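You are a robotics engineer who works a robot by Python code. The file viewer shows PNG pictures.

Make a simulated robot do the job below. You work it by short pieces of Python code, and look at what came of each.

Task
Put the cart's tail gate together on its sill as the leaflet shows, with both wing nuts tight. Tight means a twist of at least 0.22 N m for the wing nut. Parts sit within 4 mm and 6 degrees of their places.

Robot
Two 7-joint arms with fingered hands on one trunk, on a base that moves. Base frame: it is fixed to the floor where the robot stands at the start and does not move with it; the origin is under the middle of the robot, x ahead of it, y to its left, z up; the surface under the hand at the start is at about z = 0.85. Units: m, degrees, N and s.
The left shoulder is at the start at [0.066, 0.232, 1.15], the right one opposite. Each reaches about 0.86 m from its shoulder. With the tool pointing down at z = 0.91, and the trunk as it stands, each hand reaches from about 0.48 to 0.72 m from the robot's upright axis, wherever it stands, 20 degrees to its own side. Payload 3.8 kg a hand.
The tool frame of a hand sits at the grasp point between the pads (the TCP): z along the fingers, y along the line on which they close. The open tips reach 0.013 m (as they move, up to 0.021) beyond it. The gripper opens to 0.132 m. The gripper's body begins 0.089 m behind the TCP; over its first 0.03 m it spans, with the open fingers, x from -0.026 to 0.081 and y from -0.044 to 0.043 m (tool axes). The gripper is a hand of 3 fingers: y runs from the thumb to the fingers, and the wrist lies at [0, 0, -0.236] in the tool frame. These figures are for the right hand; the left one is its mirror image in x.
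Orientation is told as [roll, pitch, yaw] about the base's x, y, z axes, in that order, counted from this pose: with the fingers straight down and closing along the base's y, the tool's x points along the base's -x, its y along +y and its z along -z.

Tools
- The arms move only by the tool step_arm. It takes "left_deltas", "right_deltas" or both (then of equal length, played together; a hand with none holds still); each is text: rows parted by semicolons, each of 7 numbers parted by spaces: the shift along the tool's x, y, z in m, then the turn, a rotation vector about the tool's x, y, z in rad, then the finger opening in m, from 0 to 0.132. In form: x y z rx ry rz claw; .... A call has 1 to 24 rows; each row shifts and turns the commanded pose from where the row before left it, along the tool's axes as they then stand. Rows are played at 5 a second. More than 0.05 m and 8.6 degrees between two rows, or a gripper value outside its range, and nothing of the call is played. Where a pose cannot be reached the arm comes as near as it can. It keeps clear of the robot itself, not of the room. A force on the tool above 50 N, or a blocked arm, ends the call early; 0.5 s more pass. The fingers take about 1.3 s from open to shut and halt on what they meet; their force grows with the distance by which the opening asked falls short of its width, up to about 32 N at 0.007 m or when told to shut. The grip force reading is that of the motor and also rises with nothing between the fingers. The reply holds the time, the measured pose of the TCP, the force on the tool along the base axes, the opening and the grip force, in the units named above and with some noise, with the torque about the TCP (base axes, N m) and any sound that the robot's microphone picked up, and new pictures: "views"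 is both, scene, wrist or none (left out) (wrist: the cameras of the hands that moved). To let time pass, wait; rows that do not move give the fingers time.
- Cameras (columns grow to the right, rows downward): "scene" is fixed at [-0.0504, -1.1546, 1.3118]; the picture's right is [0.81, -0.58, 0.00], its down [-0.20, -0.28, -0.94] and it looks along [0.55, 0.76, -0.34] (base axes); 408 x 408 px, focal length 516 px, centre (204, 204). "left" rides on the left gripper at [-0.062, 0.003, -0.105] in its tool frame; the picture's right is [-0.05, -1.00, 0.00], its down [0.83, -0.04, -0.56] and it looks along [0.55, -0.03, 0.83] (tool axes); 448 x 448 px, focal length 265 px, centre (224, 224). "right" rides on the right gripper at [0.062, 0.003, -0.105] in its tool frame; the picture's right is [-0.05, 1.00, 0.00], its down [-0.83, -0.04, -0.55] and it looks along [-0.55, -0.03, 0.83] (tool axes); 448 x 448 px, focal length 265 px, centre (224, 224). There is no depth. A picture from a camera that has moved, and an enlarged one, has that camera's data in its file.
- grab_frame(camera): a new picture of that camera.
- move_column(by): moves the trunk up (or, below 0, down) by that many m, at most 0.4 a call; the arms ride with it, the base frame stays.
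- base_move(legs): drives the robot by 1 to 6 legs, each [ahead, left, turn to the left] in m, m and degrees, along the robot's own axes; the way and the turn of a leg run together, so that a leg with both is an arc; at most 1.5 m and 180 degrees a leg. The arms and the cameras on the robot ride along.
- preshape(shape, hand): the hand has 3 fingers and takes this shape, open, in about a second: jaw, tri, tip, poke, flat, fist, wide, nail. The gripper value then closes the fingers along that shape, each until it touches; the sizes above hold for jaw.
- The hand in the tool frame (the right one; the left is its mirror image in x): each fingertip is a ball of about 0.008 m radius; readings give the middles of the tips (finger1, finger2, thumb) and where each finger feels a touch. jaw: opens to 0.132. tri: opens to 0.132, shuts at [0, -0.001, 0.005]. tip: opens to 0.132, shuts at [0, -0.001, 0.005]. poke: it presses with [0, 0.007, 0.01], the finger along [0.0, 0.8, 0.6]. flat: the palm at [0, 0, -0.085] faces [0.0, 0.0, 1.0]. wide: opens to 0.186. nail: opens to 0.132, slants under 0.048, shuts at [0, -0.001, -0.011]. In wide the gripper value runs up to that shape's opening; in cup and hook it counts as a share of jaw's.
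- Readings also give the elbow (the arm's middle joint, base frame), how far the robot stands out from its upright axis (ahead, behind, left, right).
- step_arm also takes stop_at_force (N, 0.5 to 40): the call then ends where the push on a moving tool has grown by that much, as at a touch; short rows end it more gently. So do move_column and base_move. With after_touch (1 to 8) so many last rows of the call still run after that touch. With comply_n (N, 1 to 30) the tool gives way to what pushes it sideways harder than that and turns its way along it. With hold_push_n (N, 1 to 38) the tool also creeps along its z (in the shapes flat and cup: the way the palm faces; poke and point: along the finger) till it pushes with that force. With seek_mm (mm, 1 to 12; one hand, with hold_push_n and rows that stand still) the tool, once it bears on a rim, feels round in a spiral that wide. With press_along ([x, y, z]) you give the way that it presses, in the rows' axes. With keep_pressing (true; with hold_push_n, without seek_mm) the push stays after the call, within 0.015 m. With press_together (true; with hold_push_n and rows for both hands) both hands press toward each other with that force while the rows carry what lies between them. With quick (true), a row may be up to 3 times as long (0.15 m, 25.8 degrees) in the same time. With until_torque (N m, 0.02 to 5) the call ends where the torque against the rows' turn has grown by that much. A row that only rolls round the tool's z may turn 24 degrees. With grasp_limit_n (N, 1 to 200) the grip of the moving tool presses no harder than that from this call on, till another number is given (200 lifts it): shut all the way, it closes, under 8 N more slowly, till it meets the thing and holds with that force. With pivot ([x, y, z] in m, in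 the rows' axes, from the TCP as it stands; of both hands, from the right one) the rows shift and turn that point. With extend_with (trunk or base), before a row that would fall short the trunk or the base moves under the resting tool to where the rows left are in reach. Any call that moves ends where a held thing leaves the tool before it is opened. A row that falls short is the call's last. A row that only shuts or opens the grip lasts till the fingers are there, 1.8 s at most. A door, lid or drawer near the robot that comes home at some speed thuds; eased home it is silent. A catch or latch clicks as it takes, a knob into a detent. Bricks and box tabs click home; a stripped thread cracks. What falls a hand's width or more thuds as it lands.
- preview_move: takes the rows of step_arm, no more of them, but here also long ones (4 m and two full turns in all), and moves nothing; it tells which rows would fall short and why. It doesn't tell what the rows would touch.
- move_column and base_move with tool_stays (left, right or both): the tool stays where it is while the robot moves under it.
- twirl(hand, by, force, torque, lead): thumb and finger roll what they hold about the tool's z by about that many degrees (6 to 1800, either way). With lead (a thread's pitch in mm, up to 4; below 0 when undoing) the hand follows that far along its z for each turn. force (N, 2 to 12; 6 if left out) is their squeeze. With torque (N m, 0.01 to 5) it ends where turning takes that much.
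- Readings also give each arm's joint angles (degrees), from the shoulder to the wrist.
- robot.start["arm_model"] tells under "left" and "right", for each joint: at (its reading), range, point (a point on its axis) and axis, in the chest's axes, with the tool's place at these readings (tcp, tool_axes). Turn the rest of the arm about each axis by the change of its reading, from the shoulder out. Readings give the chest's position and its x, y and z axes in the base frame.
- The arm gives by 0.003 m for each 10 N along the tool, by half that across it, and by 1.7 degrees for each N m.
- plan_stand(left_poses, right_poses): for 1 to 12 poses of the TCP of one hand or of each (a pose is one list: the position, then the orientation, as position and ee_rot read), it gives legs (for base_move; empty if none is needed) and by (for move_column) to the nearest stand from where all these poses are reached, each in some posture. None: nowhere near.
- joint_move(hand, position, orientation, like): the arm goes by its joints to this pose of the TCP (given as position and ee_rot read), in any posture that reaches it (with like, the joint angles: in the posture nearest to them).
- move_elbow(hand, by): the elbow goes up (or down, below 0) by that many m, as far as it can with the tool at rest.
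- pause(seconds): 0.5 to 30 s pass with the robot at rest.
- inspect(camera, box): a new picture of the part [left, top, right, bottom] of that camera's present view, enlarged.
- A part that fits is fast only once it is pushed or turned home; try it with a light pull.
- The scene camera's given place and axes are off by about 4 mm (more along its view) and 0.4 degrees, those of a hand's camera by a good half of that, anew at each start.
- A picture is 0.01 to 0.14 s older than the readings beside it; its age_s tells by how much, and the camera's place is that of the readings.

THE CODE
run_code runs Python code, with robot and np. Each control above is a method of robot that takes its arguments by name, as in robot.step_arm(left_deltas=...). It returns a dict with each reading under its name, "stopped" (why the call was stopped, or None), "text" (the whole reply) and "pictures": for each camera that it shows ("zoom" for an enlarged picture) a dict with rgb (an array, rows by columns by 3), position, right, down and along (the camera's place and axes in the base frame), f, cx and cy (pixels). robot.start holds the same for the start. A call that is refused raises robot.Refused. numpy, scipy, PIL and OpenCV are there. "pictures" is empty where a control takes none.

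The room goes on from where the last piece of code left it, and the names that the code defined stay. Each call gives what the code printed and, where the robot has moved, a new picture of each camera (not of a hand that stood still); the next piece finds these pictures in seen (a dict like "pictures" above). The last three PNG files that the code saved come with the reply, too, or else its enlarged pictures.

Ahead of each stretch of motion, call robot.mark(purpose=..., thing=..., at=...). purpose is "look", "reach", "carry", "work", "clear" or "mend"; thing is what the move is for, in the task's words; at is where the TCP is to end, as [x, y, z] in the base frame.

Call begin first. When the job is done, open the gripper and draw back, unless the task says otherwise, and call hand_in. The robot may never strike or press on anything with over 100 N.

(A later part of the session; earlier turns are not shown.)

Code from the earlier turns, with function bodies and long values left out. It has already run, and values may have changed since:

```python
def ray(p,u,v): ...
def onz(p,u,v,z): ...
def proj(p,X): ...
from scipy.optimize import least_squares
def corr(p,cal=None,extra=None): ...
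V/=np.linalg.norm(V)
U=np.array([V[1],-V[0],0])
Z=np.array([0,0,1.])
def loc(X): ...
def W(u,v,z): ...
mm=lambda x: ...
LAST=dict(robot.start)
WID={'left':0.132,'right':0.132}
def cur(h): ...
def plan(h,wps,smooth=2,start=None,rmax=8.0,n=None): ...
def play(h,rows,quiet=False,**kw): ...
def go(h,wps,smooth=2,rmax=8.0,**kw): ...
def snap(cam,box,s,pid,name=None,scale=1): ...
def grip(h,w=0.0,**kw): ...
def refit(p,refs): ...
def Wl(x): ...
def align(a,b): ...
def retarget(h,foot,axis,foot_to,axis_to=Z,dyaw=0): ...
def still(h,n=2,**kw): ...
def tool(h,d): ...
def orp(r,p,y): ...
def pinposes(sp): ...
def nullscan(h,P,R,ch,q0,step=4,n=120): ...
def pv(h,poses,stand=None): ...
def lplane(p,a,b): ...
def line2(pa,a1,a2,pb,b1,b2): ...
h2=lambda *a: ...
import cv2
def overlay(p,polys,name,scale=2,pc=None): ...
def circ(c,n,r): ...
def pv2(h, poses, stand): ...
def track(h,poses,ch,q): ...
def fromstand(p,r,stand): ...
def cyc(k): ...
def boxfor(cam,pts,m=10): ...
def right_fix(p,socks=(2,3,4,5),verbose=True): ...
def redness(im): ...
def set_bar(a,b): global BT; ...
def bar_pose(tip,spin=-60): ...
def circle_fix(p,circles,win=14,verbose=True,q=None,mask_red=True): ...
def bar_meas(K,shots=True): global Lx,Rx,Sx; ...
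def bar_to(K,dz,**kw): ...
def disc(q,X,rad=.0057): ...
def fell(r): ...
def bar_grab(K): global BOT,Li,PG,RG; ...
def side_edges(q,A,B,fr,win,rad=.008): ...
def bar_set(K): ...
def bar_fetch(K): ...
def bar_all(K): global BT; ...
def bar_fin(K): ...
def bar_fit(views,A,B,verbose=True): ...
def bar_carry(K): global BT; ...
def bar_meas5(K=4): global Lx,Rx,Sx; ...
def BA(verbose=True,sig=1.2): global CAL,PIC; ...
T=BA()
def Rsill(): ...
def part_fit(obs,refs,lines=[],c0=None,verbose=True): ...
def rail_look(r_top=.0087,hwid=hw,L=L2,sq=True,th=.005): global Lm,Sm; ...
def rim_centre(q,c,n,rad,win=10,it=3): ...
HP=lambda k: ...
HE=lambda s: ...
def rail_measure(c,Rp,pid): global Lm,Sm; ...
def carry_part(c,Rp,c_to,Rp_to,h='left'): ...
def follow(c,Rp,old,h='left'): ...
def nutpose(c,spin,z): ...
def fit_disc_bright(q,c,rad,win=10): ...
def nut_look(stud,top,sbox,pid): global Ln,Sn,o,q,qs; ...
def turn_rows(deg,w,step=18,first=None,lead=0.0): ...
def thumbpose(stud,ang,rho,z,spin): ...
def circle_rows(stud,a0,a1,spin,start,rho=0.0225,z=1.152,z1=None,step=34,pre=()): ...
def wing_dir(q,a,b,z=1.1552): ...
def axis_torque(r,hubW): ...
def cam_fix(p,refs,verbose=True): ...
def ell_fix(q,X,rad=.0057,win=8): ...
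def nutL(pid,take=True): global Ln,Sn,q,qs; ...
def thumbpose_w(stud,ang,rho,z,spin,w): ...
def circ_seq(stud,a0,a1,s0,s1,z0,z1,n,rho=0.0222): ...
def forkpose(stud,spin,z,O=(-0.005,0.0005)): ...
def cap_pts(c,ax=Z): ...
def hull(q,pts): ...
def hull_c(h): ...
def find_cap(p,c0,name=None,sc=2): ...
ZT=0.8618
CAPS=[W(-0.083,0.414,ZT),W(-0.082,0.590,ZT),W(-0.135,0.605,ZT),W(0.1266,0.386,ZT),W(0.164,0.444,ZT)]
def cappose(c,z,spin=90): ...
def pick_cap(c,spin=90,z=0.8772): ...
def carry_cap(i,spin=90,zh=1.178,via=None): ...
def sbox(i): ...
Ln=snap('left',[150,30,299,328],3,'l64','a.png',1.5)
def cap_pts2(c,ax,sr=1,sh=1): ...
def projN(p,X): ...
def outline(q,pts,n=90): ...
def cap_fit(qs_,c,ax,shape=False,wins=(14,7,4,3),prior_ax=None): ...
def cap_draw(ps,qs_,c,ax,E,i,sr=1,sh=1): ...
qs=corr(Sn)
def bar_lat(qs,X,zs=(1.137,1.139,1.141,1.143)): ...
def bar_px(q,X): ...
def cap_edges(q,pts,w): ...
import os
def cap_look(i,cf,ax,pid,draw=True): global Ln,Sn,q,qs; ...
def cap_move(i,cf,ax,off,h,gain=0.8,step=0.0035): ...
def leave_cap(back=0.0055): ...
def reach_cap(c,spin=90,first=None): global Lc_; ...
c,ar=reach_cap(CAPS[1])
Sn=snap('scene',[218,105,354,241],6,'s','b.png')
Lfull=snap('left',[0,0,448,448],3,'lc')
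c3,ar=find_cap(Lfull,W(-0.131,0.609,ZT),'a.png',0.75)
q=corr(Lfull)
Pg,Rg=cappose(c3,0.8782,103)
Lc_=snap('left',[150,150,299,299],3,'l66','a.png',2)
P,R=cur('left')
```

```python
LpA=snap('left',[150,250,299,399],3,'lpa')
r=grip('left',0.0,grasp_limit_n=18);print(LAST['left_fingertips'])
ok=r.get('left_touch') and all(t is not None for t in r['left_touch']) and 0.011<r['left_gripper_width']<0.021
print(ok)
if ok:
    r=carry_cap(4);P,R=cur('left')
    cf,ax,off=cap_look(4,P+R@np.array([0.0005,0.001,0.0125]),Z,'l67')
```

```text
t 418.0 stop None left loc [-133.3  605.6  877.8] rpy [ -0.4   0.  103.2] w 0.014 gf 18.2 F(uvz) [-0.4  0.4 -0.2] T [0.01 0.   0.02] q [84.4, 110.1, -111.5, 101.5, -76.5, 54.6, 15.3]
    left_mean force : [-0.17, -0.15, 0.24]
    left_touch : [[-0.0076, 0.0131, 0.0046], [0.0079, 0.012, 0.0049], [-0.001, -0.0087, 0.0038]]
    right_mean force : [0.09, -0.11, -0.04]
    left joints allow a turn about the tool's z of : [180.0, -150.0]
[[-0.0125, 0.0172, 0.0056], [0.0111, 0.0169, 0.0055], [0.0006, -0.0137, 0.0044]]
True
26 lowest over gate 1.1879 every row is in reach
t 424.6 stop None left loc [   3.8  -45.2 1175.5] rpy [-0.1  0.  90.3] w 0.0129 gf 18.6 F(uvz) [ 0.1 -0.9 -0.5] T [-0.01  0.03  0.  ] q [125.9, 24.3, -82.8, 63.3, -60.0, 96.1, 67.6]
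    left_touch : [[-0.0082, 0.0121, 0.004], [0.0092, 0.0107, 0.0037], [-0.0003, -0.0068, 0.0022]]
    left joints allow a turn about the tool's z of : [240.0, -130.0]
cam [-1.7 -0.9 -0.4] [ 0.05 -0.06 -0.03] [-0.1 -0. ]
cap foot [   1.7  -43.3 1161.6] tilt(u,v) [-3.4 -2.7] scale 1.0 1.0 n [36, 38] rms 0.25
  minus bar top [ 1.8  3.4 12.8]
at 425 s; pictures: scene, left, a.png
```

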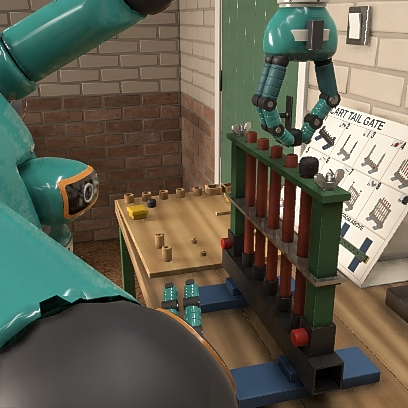

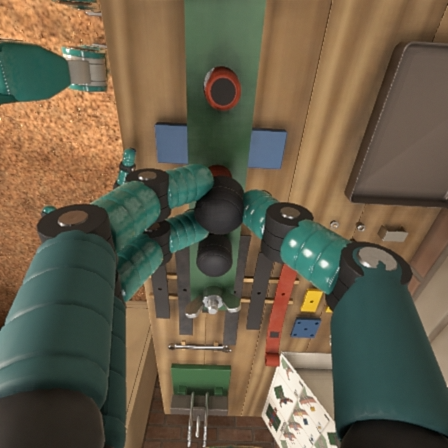

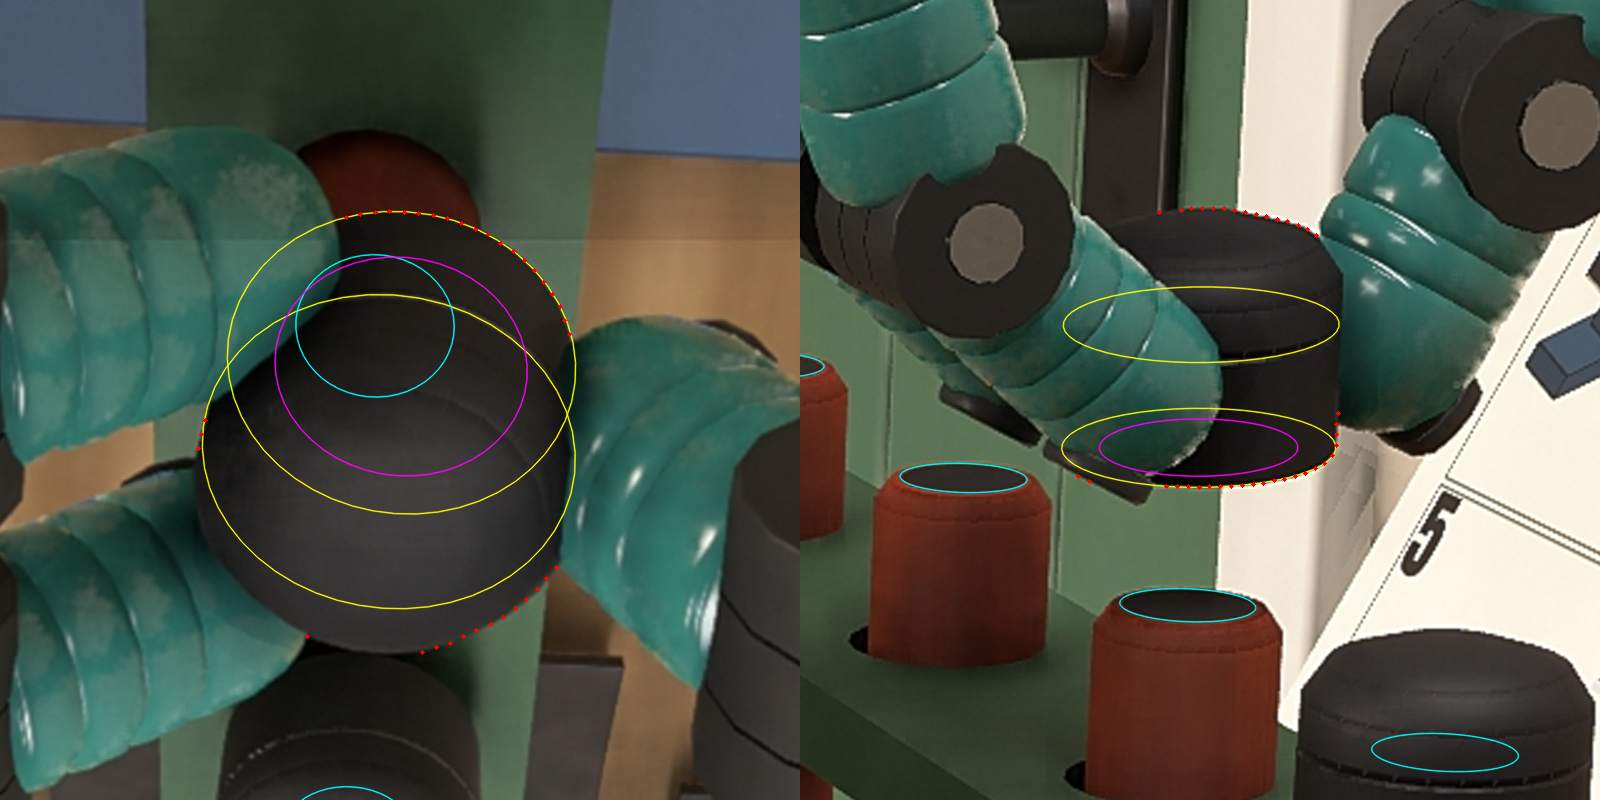

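```python
def half_v(ax):
    a=ax-0.5*(ax@V)*V;return a/np.linalg.norm(a)
def cap_look2(i,cf,ax,pid,ref=None):
    global Ln,Sn,q,qs
    Ln=snap('left',[150,30,299,328],3,pid);Sn=snap('scene',sbox(i),6,'s');qs=corr(Sn);q0=corr(Ln)
    refs=ref(q0) if ref else [(T['top%d'%(i-1)],*bar_px(q0,T['top%d'%(i-1)]))]
    q=cam_fix(Ln,refs);off=q['position']-q0['position']
    g=cf+0.01*Z;uv=proj(q0,g);dist=(g-q0['position'])@q0['along'];o_,dd=ray(q,*uv);cf=o_+dd*dist/(dd@q['along'])-0.01*Z
    print('  minus bar top',mm(loc(cf)-loc(T['top%d'%i])));cap_draw([Ln,Sn],[q,qs],cf,ax,[[],[]],i);os.remove('t.png');return cf,off
cf,ax=cap_move(4,cf,half_v(ax),off,0.003)
cf,off=cap_look2(4,cf,ax,'l68')
```

```text
t 425.9 stop None left loc [   2.1  -48.7 1167.8] rpy [ 2.5  1.1 90.3] w 0.0129 gf 18.0 F(uvz) [ 0.3  0.1 -0.3] T [-0.01 -0.01  0.01] q [124.5, 23.4, -82.4, 61.7, -58.8, 96.2, 67.0]
    left_touch : [[-0.0075, 0.0115, 0.0039], [0.0092, 0.0107, 0.0039], [-0.0005, -0.0069, 0.0034]]
    left joints allow a turn about the tool's z of : [240.0, -130.0]
cam [-0.4 -0.7 -0.4] [ 0.04 -0.02 -0.01] [-0. -0.]
  minus bar top [ 0.8 -0.3  5.1]
at 426 s; pictures: scene, left, a.png
```

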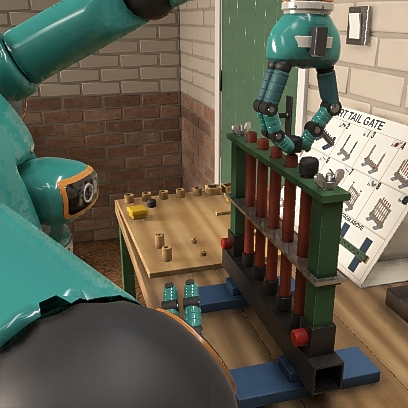

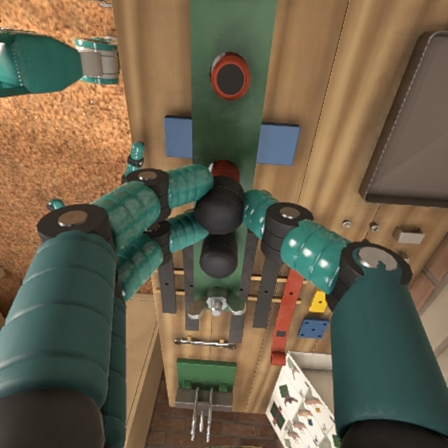

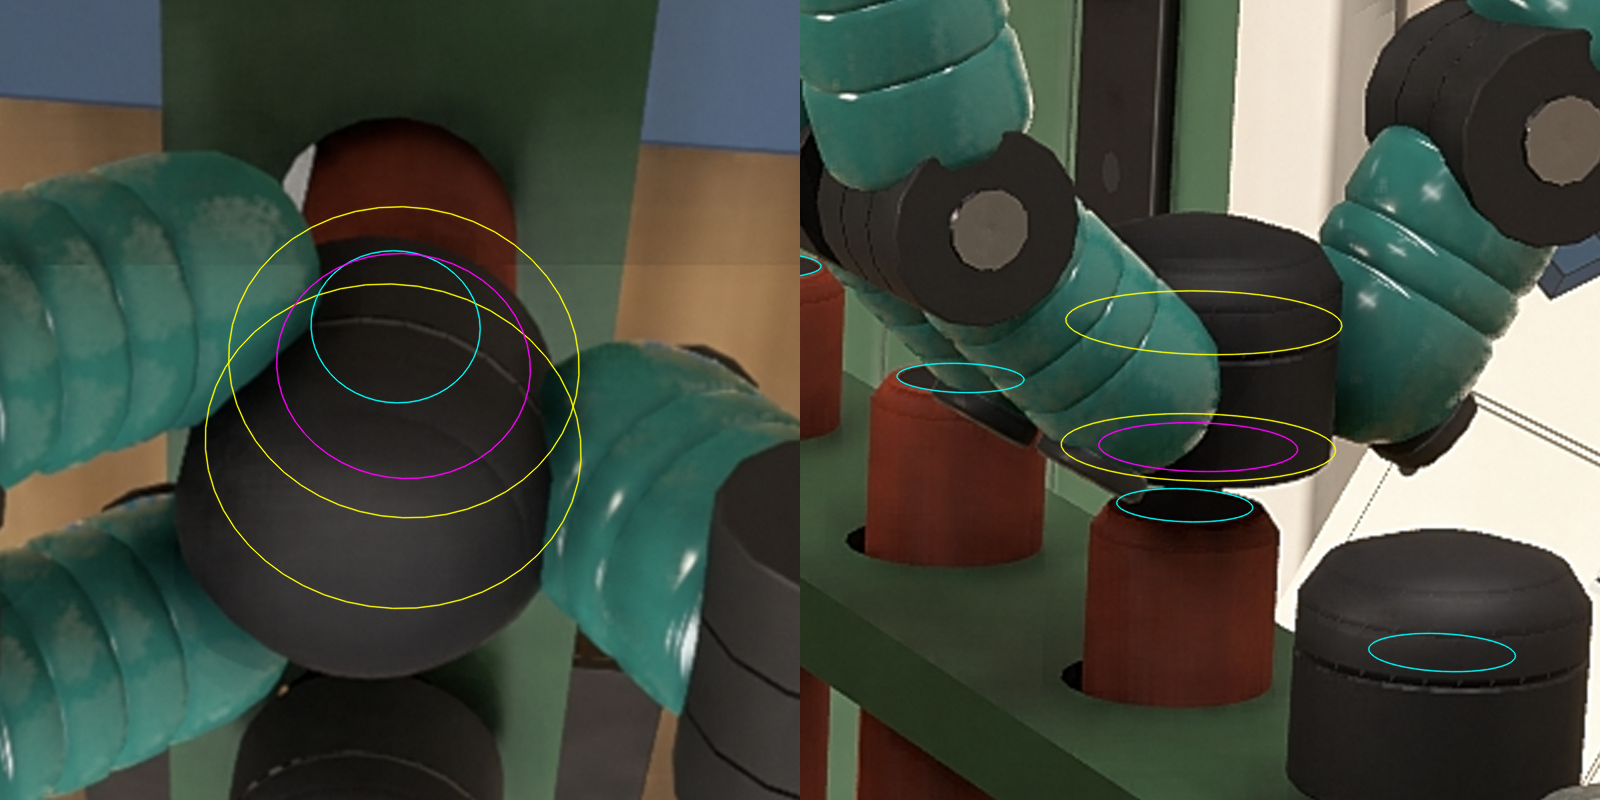

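```python
def cap_fit_t(qs_,c,ax,i,wins=(14,7,4,3)):
    x=np.zeros(3)
    for w in wins:
        E=[cap_edges(q_,cap_pts2(c+x,ax),w) for q_ in qs_]
        tp=proj(qs_[1],T['top%d'%i]);sc=qs_[1]['f']/np.linalg.norm(T['top%d'%i]-qs_[1]['position'])
        e=E[1];E[1]=e[~((e[:,0]<tp[0]+.008*sc)&(e[:,1]>tp[1]-.008*sc))] if len(e) else e
        def res(x):
            pts=cap_pts2(c+x,ax);r=[]
            for q_,e in zip(qs_,E):
                H=projN(q_,pts);H=H[cv2.convexHull(H.astype(np.float32),returnPoints=False)[:,0]];d=np.roll(H,-1,0)-H;n=np.stack([d[:,1],-d[:,0]],1);ln=np.linalg.norm(n,axis=1);k=ln>1e-3;n=n[k]/ln[k,None];H=H[k];n*=np.sign(((H-H.mean(0))*n).sum(1))[:,None]
                if len(e): r+=list(((e[:,None]-H[None])*n[None]).sum(2).max(1))
            return np.array(r+list(x/.004))
        s=least_squares(res,x,x_scale=.001,loss='soft_l1',f_scale=.7);x=s.x
    print('  n',[len(e) for e in E],'rms',round(np.sqrt(np.median(s.fun**2)),2),'minus bar top',mm(loc(c+x)-loc(T['top%d'%i])));return c+x,E
def cap_look2(i,cf,ax,pid,ref=None,take=True):
    global Ln,Sn,q,qs
    if take: Ln=snap('left',[150,30,299,328],3,pid);Sn=snap('scene',sbox(i),6,'s')
    qs=corr(Sn);q0=corr(Ln)
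    refs=ref(q0) if ref else [(T['top%d'%(i-1)],*bar_px(q0,T['top%d'%(i-1)]))]
    q=cam_fix(Ln,refs);off=q['position']-q0['position']
    cf,E=cap_fit_t([q,qs],cf+off,ax,i);cap_draw([Ln,Sn],[q,qs],cf,ax,E,i);os.remove('t.png');return cf,off
cf,off=cap_look2(4,cf,ax,'l68',take=False)
```

```text
cam [-0.4 -0.7 -0.4] [ 0.04 -0.02 -0.01] [-0. -0.]
  n [32, 27] rms 0.27 minus bar top [-0.5 -2.4  5.2]
at 426 s; pictures: a.png
```

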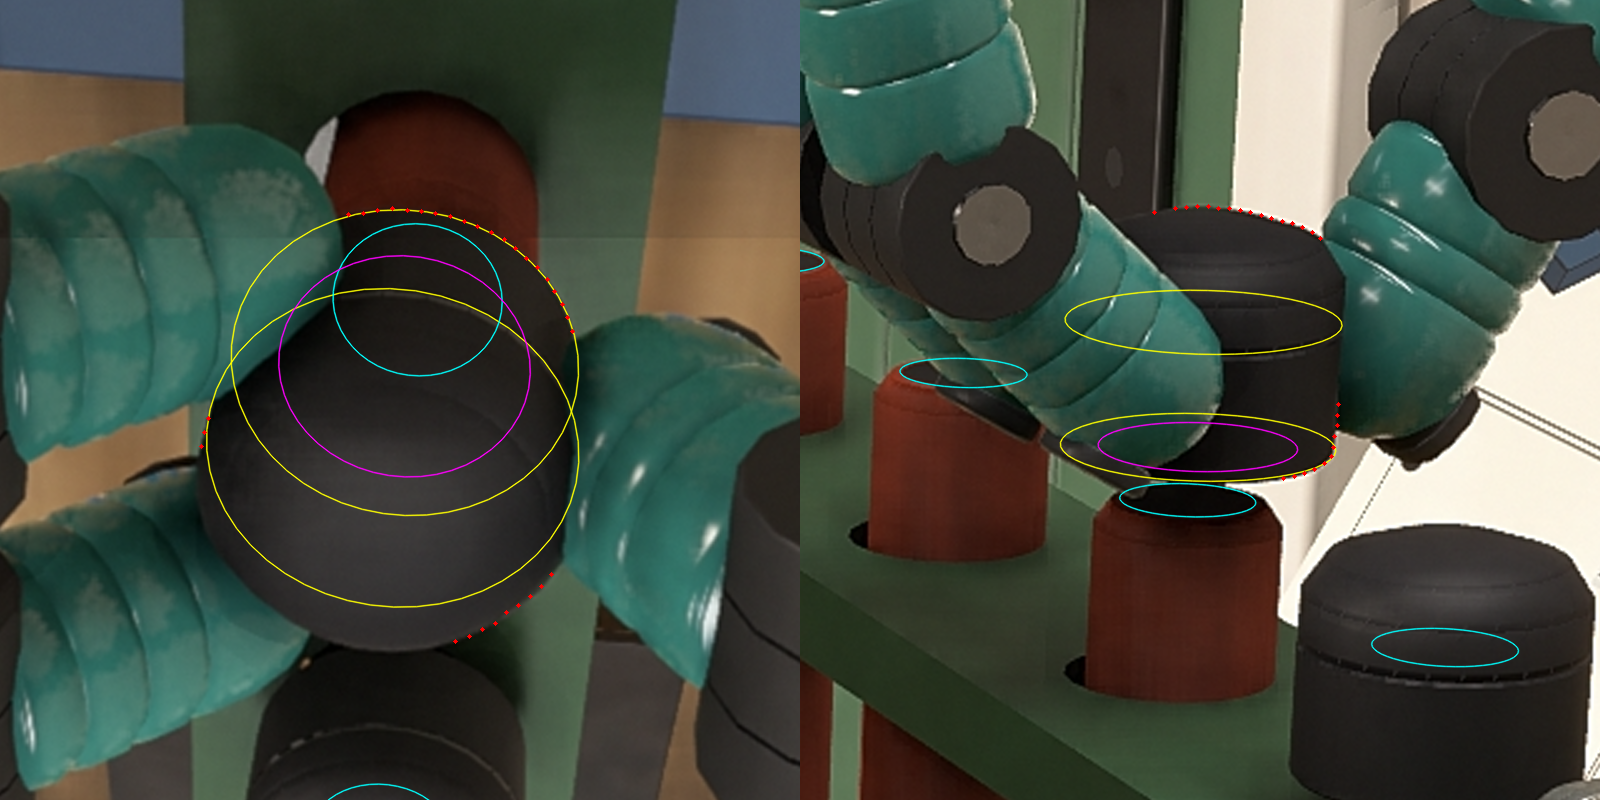

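```python
def press_cap(i,cf,gain=0.75):
    P,R=cur('left');d=T['top%d'%i]-cf;h=-d[2];d[2]=0;d*=gain
    robot.mark(purpose='work',thing='cap',at=[float(x) for x in P+d-(h+0.0108)*Z])
    r=go('left',[(P+d-max(0.0008,h-0.0022)*Z,R,0.0,0.0016),(P+d-(h+0.006)*Z,R,0.0,0.002)],smooth=0.5,stop_at_force=4)
    if r['stopped']: return r
    P2,R=cur('left');left_=(P[2]-h-0.0108)-P2[2]
    r=go('left',[(P2+(left_-0.0085)*Z,R,0.0,0.0017)],smooth=0.5,stop_at_force=18)
    return r
r=press_cap(4,cf)
Sn=snap('scene',sbox(4),6,'s','b.png',2)
```

```text
t 427.6 stop None left loc [   2.   -47.9 1154.4] rpy [ 3.   1.1 90.3] w 0.0129 gf 18.5 F(uvz) [ 0.1  0.4 -0.7] T [0.   0.   0.01] q [123.5, 23.7, -82.7, 63.1, -59.1, 95.2, 67.5]
    left_touch : [[-0.0074, 0.0105, 0.0042], [0.009, 0.0111, 0.0034], [-0.0003, -0.007, 0.0033]]
    left joints allow a turn about the tool's z of : [240.0, -130.0]
t 429.7 stop None left loc [   2.8  -48.6 1148.7] rpy [ 2.9  1.2 90.4] w 0.0134 gf 18.2 F(uvz) [ 0.  -0.4 11.1] T [-0.04  0.01  0.  ] q [123.4, 23.9, -84.2, 63.8, -58.2, 93.6, 67.2]
    left_touch : [[-0.0065, 0.0106, 0.0035], [0.0087, 0.011, 0.004], [-0.0001, -0.0073, 0.0037]]
    left joints allow a turn about the tool's z of : [240.0, -130.0]
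    heard : snap
at 430 s; pictures: scene, left, b.png
```

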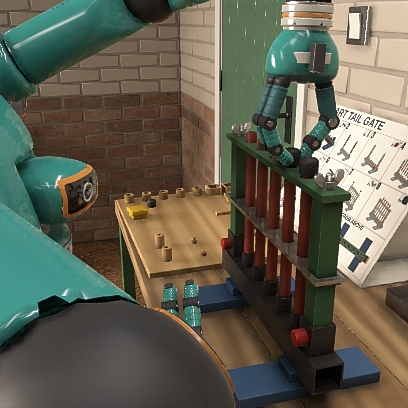

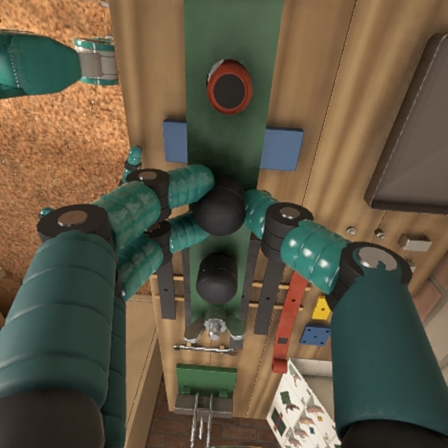

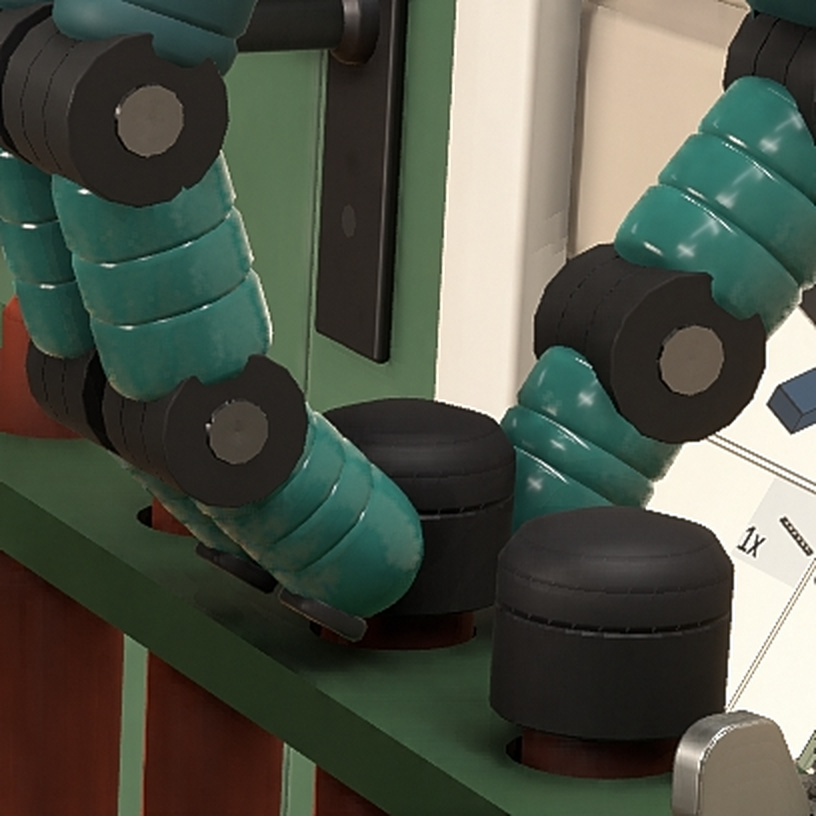

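```python
def fetch_cap(k,i,pid,spin=90,ref=None):
    global cf,ax,off
    c,ar=reach_cap(CAPS[k],spin)
    if not(0.85<ar<1.15) or np.linalg.norm(c-CAPS[k])>0.008: print('check');return False
    Pg,Rg=cappose(c,0.8778,spin)
    r=go('left',[(Pg+0.010*Z,Rg,0.038,0.008),(Pg,Rg,0.036,0.004)],smooth=1,stop_at_force=2.5)
    if r['stopped'] and cur('left')[0][2]>0.880: return False
    r=grip('left',0.0,grasp_limit_n=18);print(LAST['left_fingertips'])
    ok=r.get('left_touch') and all(t is not None for t in r['left_touch']) and 0.011<r['left_gripper_width']<0.021
    if not ok: return False
    r=carry_cap(i);P,R=cur('left')
    if i>1: cf,ax,off=cap_look(i,P+R@np.array([0.0005,0.001,0.0125]),Z,pid)
    return True
print(fetch_cap(1,3,'l69'))
```

```text
24 [(2, -49, 1164), (2, -49, 1177), (1, -37, 1187), (-1, -3, 1190), (-5, 37, 1190)] every row is in reach
t 436.9 stop None left loc [-72.4 596.  909.4] rpy [-0.  -0.1 89.7] w 0.0391 gf 0.0 F(uvz) [-0.5  0.3 -0.1] T [ 0.02  0.01 -0.01] q [82.2, 102.4, -101.5, 92.8, -73.8, 63.2, 2.8]
    left joints allow a turn about the tool's z of : [170.0, -170.0]
cap [-78.  591.8 861.8] area ratio 0.92
t 438.9 stop None left loc [-78.3 589.4 878.4] rpy [-0.  -0.1 89.7] w 0.0359 gf 0.1 F(uvz) [ 0.4 -0.2 -0.5] T [-0.02  0.   -0.03] q [78.9, 100.9, -102.6, 94.1, -74.9, 58.2, 4.6]
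    left joints allow a turn about the tool's z of : [170.0, -170.0]
t 440.9 stop None left loc [-79.2 590.7 878.9] rpy [-0.1 -0.1 89.7] w 0.0128 gf 12.8 F(uvz) [-0.   0.1 -0.3] T [ 0.02 -0.    0.02] q [78.9, 101.0, -102.6, 94.2, -74.9, 58.1, 4.6]
    left_mean force : [0.27, -0.05, 0.05]
    left_touch : [[-0.0091, 0.016, 0.0052], [0.0049, 0.0048, 0.0016], [-0.002, -0.0067, 0.0044]]
    right_mean force : [0.09, 0.0, 0.05]
    left joints allow a turn about the tool's z of : [170.0, -170.0]
[[-0.0124, 0.02, 0.0052], [0.0127, 0.004, 0.0017], [-0.0007, -0.0116, 0.0029]]
24 lowest over gate 1.1872 every row is in reach
t 446.2 stop None left loc [   6.4    3.2 1179.9] rpy [ 0.1  0.4 90.4] w 0.0095 gf 12.7 F(uvz) [-0.4  0.7 -0.9] T [ 0.    0.   -0.02] q [124.9, 33.0, -83.0, 72.2, -59.8, 95.5, 67.8]
    left_touch : [[-0.0101, 0.016, 0.0049], [0.005, 0.0057, 0.0061], [-0.001, -0.0046, 0.0035]]
    left joints allow a turn about the tool's z of : [240.0, -140.0]
cam [-0.2 -1.4 -0.6] [ 0.07 -0.01 -0.  ] [-0.  -0.1]
cap foot [   2.3   10.9 1163.1] tilt(u,v) [-4.  -1.8] scale 1.0 1.0 n [43, 34] rms 0.23
  minus bar top [ 2.3  9.4 14.3]
True
at 446 s; pictures: scene, left, a.png
```

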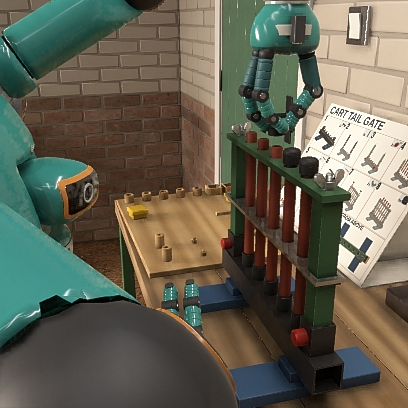

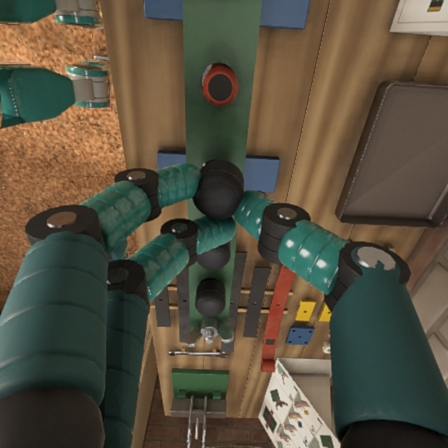

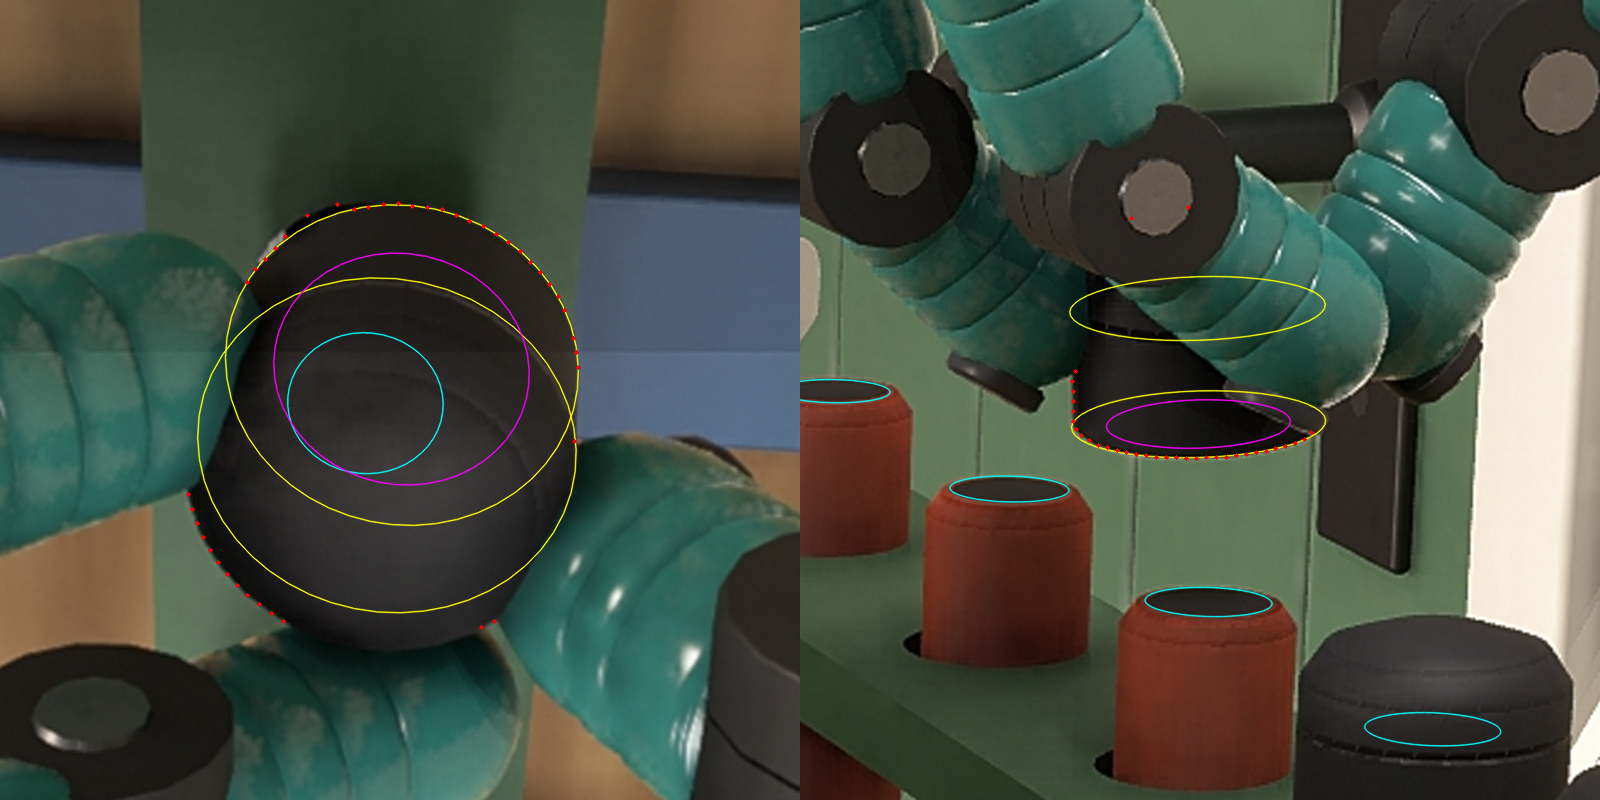

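```python
cf,ax=cap_move(3,cf-0.0012*V-0.0003*U,half_v(ax),off,0.0035)
cf,off=cap_look2(3,cf+0.0012*V,ax,'l70')
```

```text
t 447.5 stop None left loc [   5.3   -5.1 1168.3] rpy [ 3.3  0.9 90.5] w 0.0095 gf 12.8 F(uvz) [-0.3 -0.7 -0.3] T [0.03 0.01 0.  ] q [123.2, 30.9, -82.7, 69.2, -58.3, 96.0, 66.7]
    left_touch : [[-0.0103, 0.0152, 0.0051], [0.0046, 0.0059, 0.0055], [-0.0024, -0.005, 0.0038]]
    left joints allow a turn about the tool's z of : [240.0, -140.0]
cam [-0.9 -2.2 -1. ] [ 0.08 -0.03 -0.02] [-0.  -0.1]
  n [47, 11] rms 0.28 minus bar top [0.9 0.7 2.5]
at 448 s; pictures: scene, left, a.png
```

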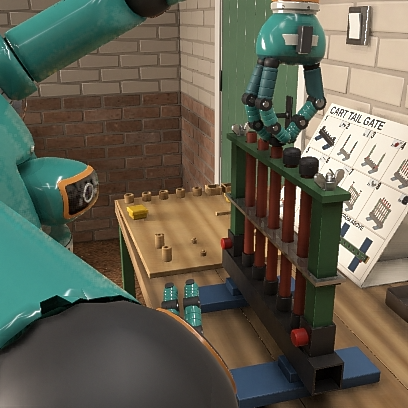

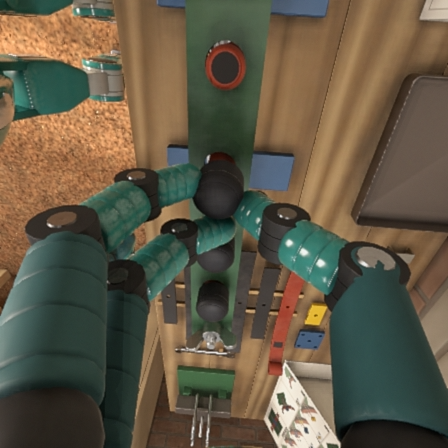

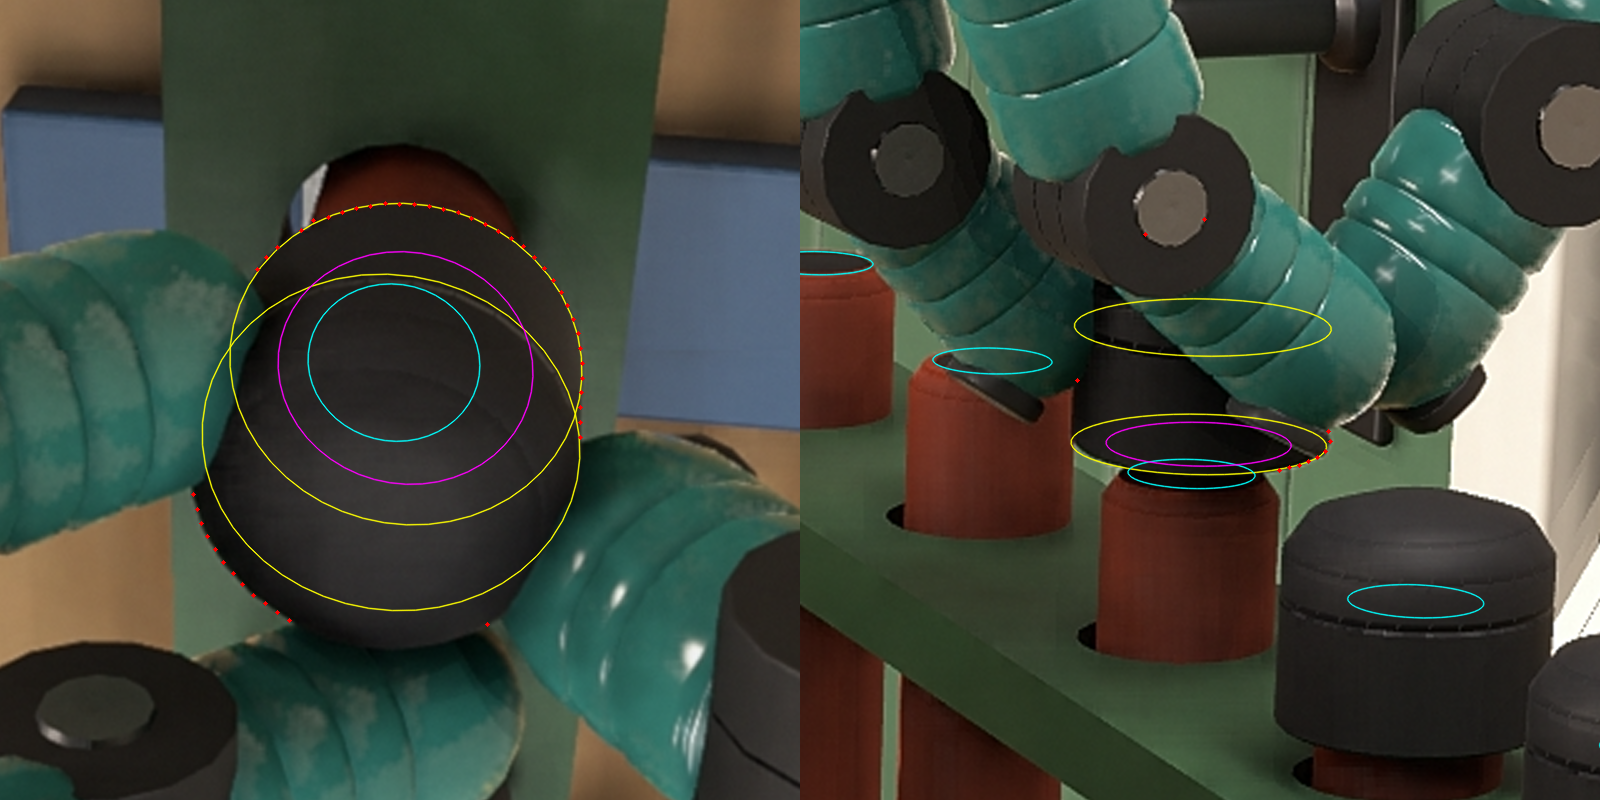

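```python
r=press_cap(3,cf,gain=0.6)
Sn=snap('scene',sbox(3),6,'s','b.png',2);print(LAST['left_fingertips'])
```

```text
t 449.0 stop None left loc [   5.3   -6.5 1159.7] rpy [ 3.1  1.  90.4] w 0.0095 gf 12.8 F(uvz) [0.5 0.2 0.3] T [-0.02  0.02  0.  ] q [122.7, 31.1, -82.9, 70.6, -58.7, 95.0, 67.5]
    left_touch : [[-0.0101, 0.0163, 0.0053], [0.0058, 0.0068, 0.006], [-0.0016, -0.0044, 0.0037]]
    left joints allow a turn about the tool's z of : [240.0, -140.0]
t 451.3 stop None left loc [   3.8   -6.5 1150.8] rpy [ 3.1  1.  90.5] w 0.0108 gf 18.3 F(uvz) [ 0.8  0.1 12.9] T [0.05 0.06 0.02] q [121.8, 31.2, -83.1, 71.5, -59.2, 93.9, 67.8]
    left_touch : [[-0.0102, 0.0157, 0.0038], [0.0045, 0.0068, 0.0021], [-0.0011, -0.0036, 0.0019]]
    left joints allow a turn about the tool's z of : [240.0, -140.0]
    heard : snap
[[-0.0124, 0.02, 0.0052], [0.0119, 0.0022, 0.0024], [-0.0003, -0.0096, 0.0023]]
at 451 s; pictures: scene, left, b.png
```

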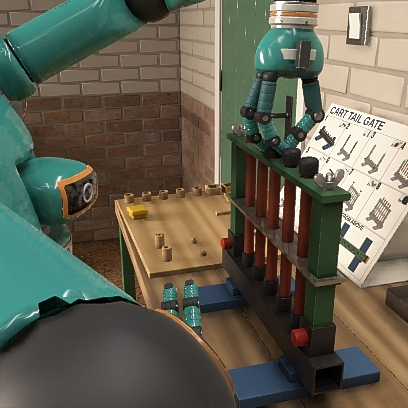

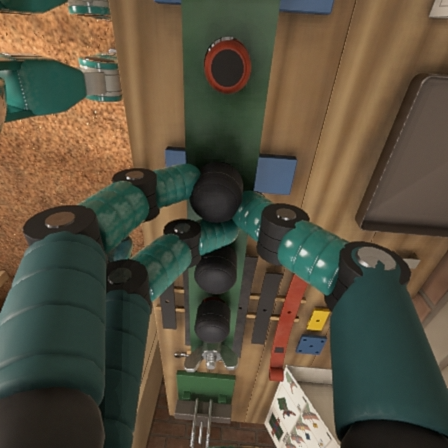

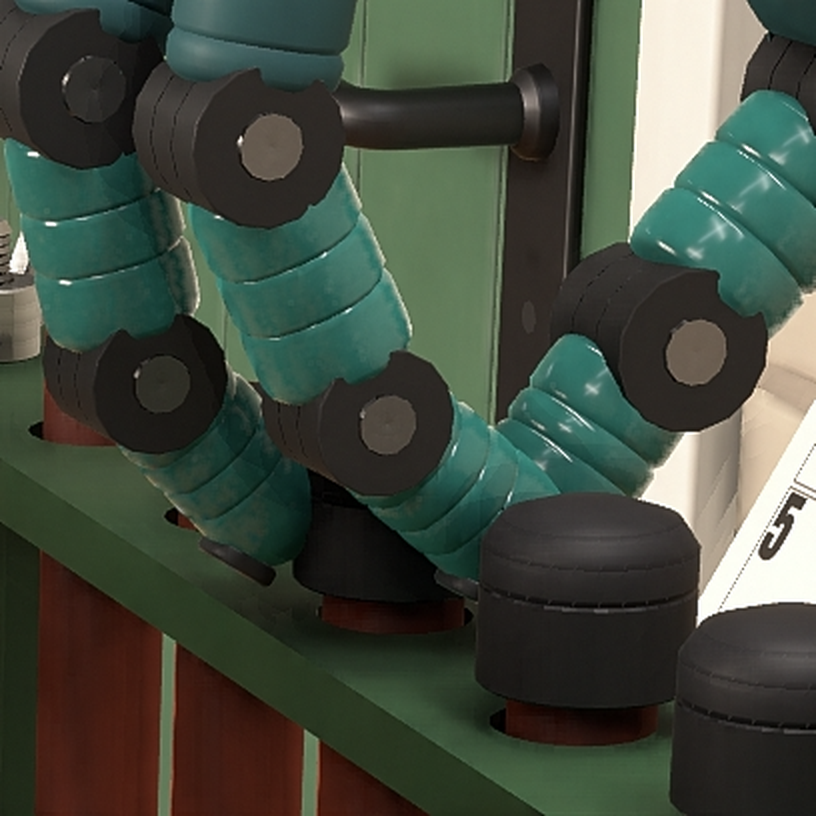

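```python
def fetch_cap(k,i,pid,spin=90):
    global cf,ax,off,Lc_
    c,ar=reach_cap(CAPS[k],spin)
    if not(0.85<ar<1.15) or np.linalg.norm(c-CAPS[k])>0.008: print('check');return False
    Pg,Rg=cappose(c,0.8778,spin);P,R=cur('left');d=Pg-P;d[2]=0;Pg=Pg-0.15*d
    r=go('left',[(Pg+0.010*Z,Rg,0.038,0.008),(Pg,Rg,0.036,0.004)],smooth=1,stop_at_force=2.5)
    if r['stopped'] and cur('left')[0][2]>0.880: return False
    Lc_=snap('left',[150,130,299,279],3,'lc');c,ar=find_cap(Lc_,c);q0=corr(Lc_);P,R=cur('left');e=R.T@(c-P);print('in hand',mm(e))
    if 0.85<ar<1.15 and abs(e[0]+0.0005)>0.002: r=play('left',[[0.7*(e[0]+0.0005),0,0,0,0,0,0.033]])
    r=grip('left',0.0,grasp_limit_n=18);print(LAST['left_fingertips'])
    ok=r.get('left_touch') and all(t is not None for t in r['left_touch']) and 0.011<r['left_gripper_width']<0.021
    if not ok: return False
    r=carry_cap(i);P,R=cur('left')
    if i>1: cf,ax,off=cap_look(i,P+R@np.array([0.0005,0.001,0.0135]),Z,pid)
    return True
print(fetch_cap(3,2,'l71'))
```

```text
19 [(5, -7, 1165), (5, -7, 1179), (7, 7, 1188), (12, 45, 1190), (18, 86, 1190)] every row is in reach
t 457.6 stop None left loc [125.7 385.1 910.8] rpy [ 0.   0.1 89.8] w 0.0415 gf 0.1 F(uvz) [-0.2 -0.2 -0.1] T [-0.    0.03  0.  ] q [87.9, 62.0, -91.0, 66.6, -76.5, 74.7, 21.6]
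    left joints allow a turn about the tool's z of : [190.0, -150.0]
cap [128.2 386.1 861.8] area ratio 0.94
t 459.7 stop None left loc [128.9 387.4 878. ] rpy [ 0.1  0.1 90.4] w 0.0364 gf 0.1 F(uvz) [-0.1  0.1 -0.9] T [-0.02 -0.02  0.01] q [84.8, 59.7, -91.2, 64.0, -77.2, 71.8, 21.1]
    left joints allow a turn about the tool's z of : [190.0, -150.0]
cap [130.5 387.5 861.8] area ratio 0.98
in hand [-0.1 -1.7 16.2]
t 461.4 stop None left loc [128.8 387.1 878.5] rpy [ 0.1  0.1 90.4] w 0.0147 gf 18.2 F(uvz) [0.2 0.2 0.3] T [-0.04 -0.   -0.03] q [84.9, 59.8, -91.2, 64.1, -77.2, 71.8, 21.1]
    left_mean force : [0.04, -0.01, 0.08]
    left_touch : [[-0.008, 0.0108, 0.0044], [0.0089, 0.0125, 0.0047], [0.0015, -0.0071, 0.0029]]
    right_mean force : [0.24, -0.3, 0.15]
    left joints allow a turn about the tool's z of : [190.0, -150.0]
[[-0.0111, 0.0142, 0.0044], [0.0115, 0.0178, 0.0057], [-0.0003, -0.0137, 0.0031]]
20 lowest over gate 1.1856 every row is in reach
t 465.9 stop None left loc [   0.8   49.4 1178. ] rpy [ 0.1  0.  90. ] w 0.0141 gf 17.9 F(uvz) [ 0.3 -0.3 -0.1] T [-0.03 -0.01 -0.02] q [122.9, 41.0, -82.7, 80.8, -60.2, 95.4, 67.4]
    left_touch : [[-0.0081, 0.009, 0.0039], [0.0097, 0.0123, 0.0051], [0.0008, -0.0068, 0.002]]
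    left joints allow a turn about the tool's z of : [240.0, -140.0]
cam [-1.8 -1.4 -0.6] [ 0.07 -0.06 -0.03] [-0.1 -0.1]
cap foot [  -2.5   50.3 1163.5] tilt(u,v) [-3.1 -4.3] scale 1.0 1.0 n [25, 41] rms 0.25
  minus bar top [-2.5  0.2 14.6]
True
at 466 s; pictures: scene, left, a.png
```

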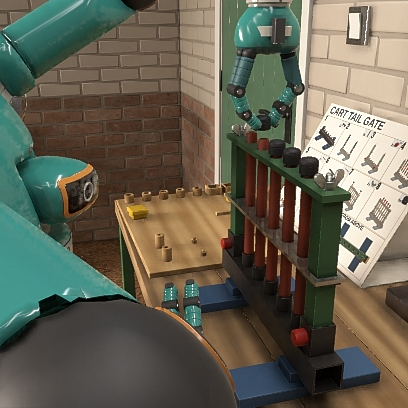

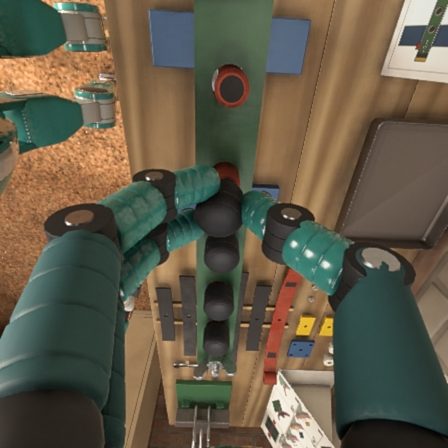

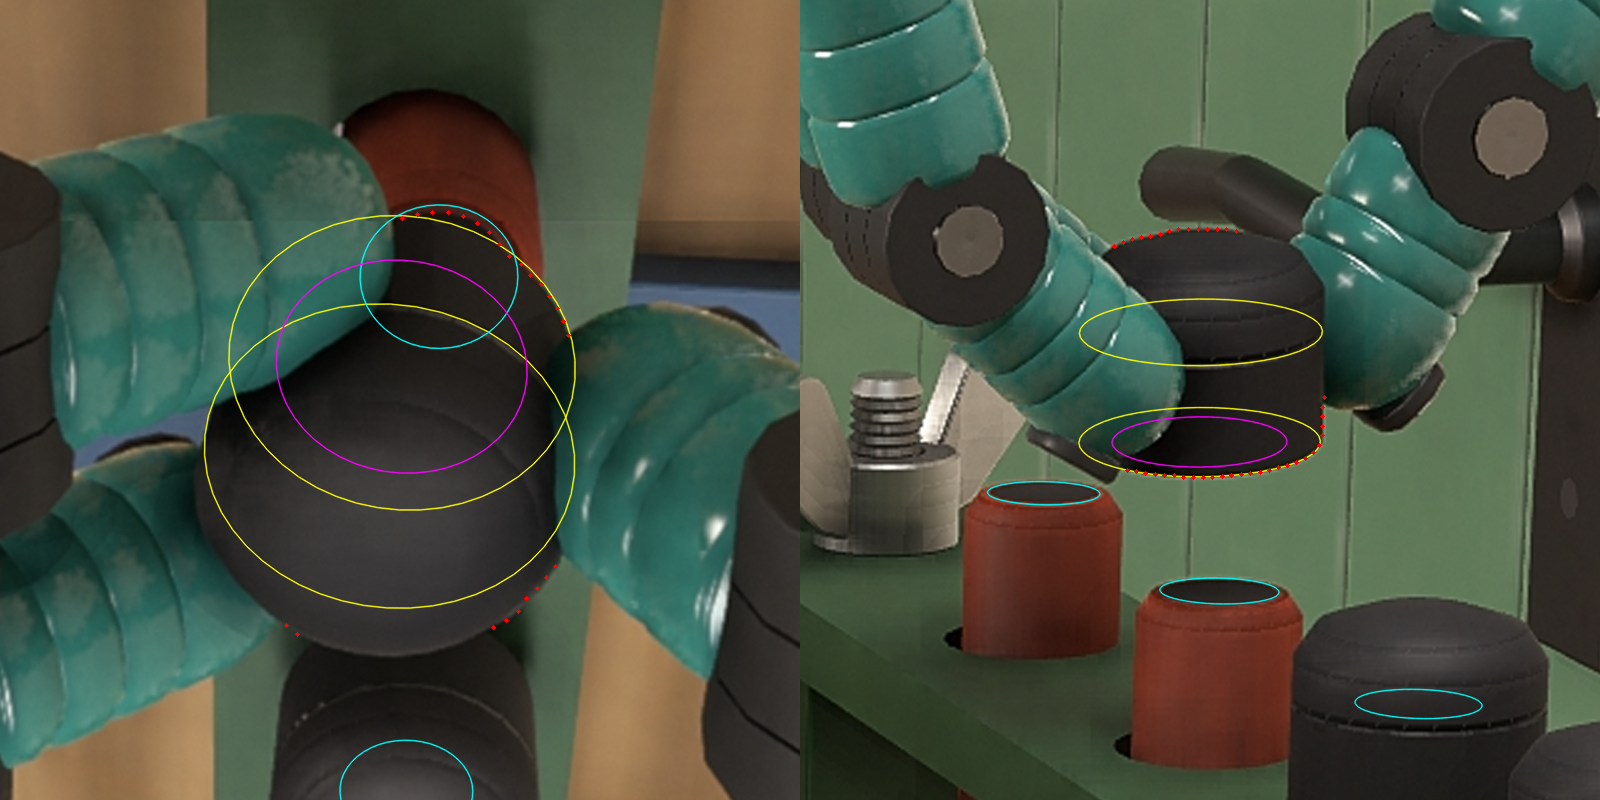

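```python
cf,ax=cap_move(2,cf+0.0003*U,half_v(ax),off,0.0038)
cf,off=cap_look2(2,cf,ax,'l72')
d=cf-T['top2']
if np.linalg.norm(d[:2])<0.003 and d[2]>0.002:
    r=press_cap(2,cf,gain=0.65)
Sn=snap('scene',sbox(2),6,'s','b.png',2);print(LAST['left_fingertips'])
```

```text
t 467.4 stop None left loc [   2.5   50.6 1165.3] rpy [ 2.4  1.5 90.1] w 0.014 gf 17.7 F(uvz) [-0.3 -0.4  0.4] T [-0.01 -0.    0.04] q [120.7, 41.2, -82.4, 80.1, -59.2, 94.6, 66.3]
    left_touch : [[-0.0084, 0.0095, 0.0047], [0.009, 0.0129, 0.0049], [0.0014, -0.0089, 0.0034]]
    left joints allow a turn about the tool's z of : [240.0, -140.0]
cam [-1.4 -1.3 -0.5] [ 0.06 -0.05 -0.02] [-0. -0.]
  n [41, 28] rms 0.24 minus bar top [-0.9  0.1  3. ]
t 469.0 stop None left loc [   2.3   49.5 1157.1] rpy [ 2.4  1.5 90.1] w 0.014 gf 17.7 F(uvz) [0.1 0.4 0.2] T [-0.02 -0.01  0.02] q [120.0, 41.1, -82.7, 80.8, -59.8, 93.6, 66.6]
    left_touch : [[-0.0077, 0.0094, 0.0039], [0.0093, 0.0128, 0.0051], [0.0004, -0.0072, 0.0031]]
    left joints allow a turn about the tool's z of : [240.0, -140.0]
t 471.3 stop None left loc [   4.6   49.1 1148.9] rpy [ 2.4  1.8 90.2] w 0.0144 gf 17.9 F(uvz) [-0.9  0.9 13.6] T [-0.08  0.09  0.02] q [119.2, 41.2, -82.8, 81.5, -60.3, 92.7, 66.8]
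    left_touch : [[-0.0069, 0.0089, 0.0032], [0.0092, 0.0134, 0.0036], [0.0018, -0.0078, 0.003]]
    left joints allow a turn about the tool's z of : [240.0, -140.0]
    heard : snap
[[-0.0127, 0.0107, 0.0044], [0.0116, 0.0165, 0.0036], [-0.0003, -0.0137, 0.0031]]
at 471 s; pictures: scene, left, a.png, b.png
```

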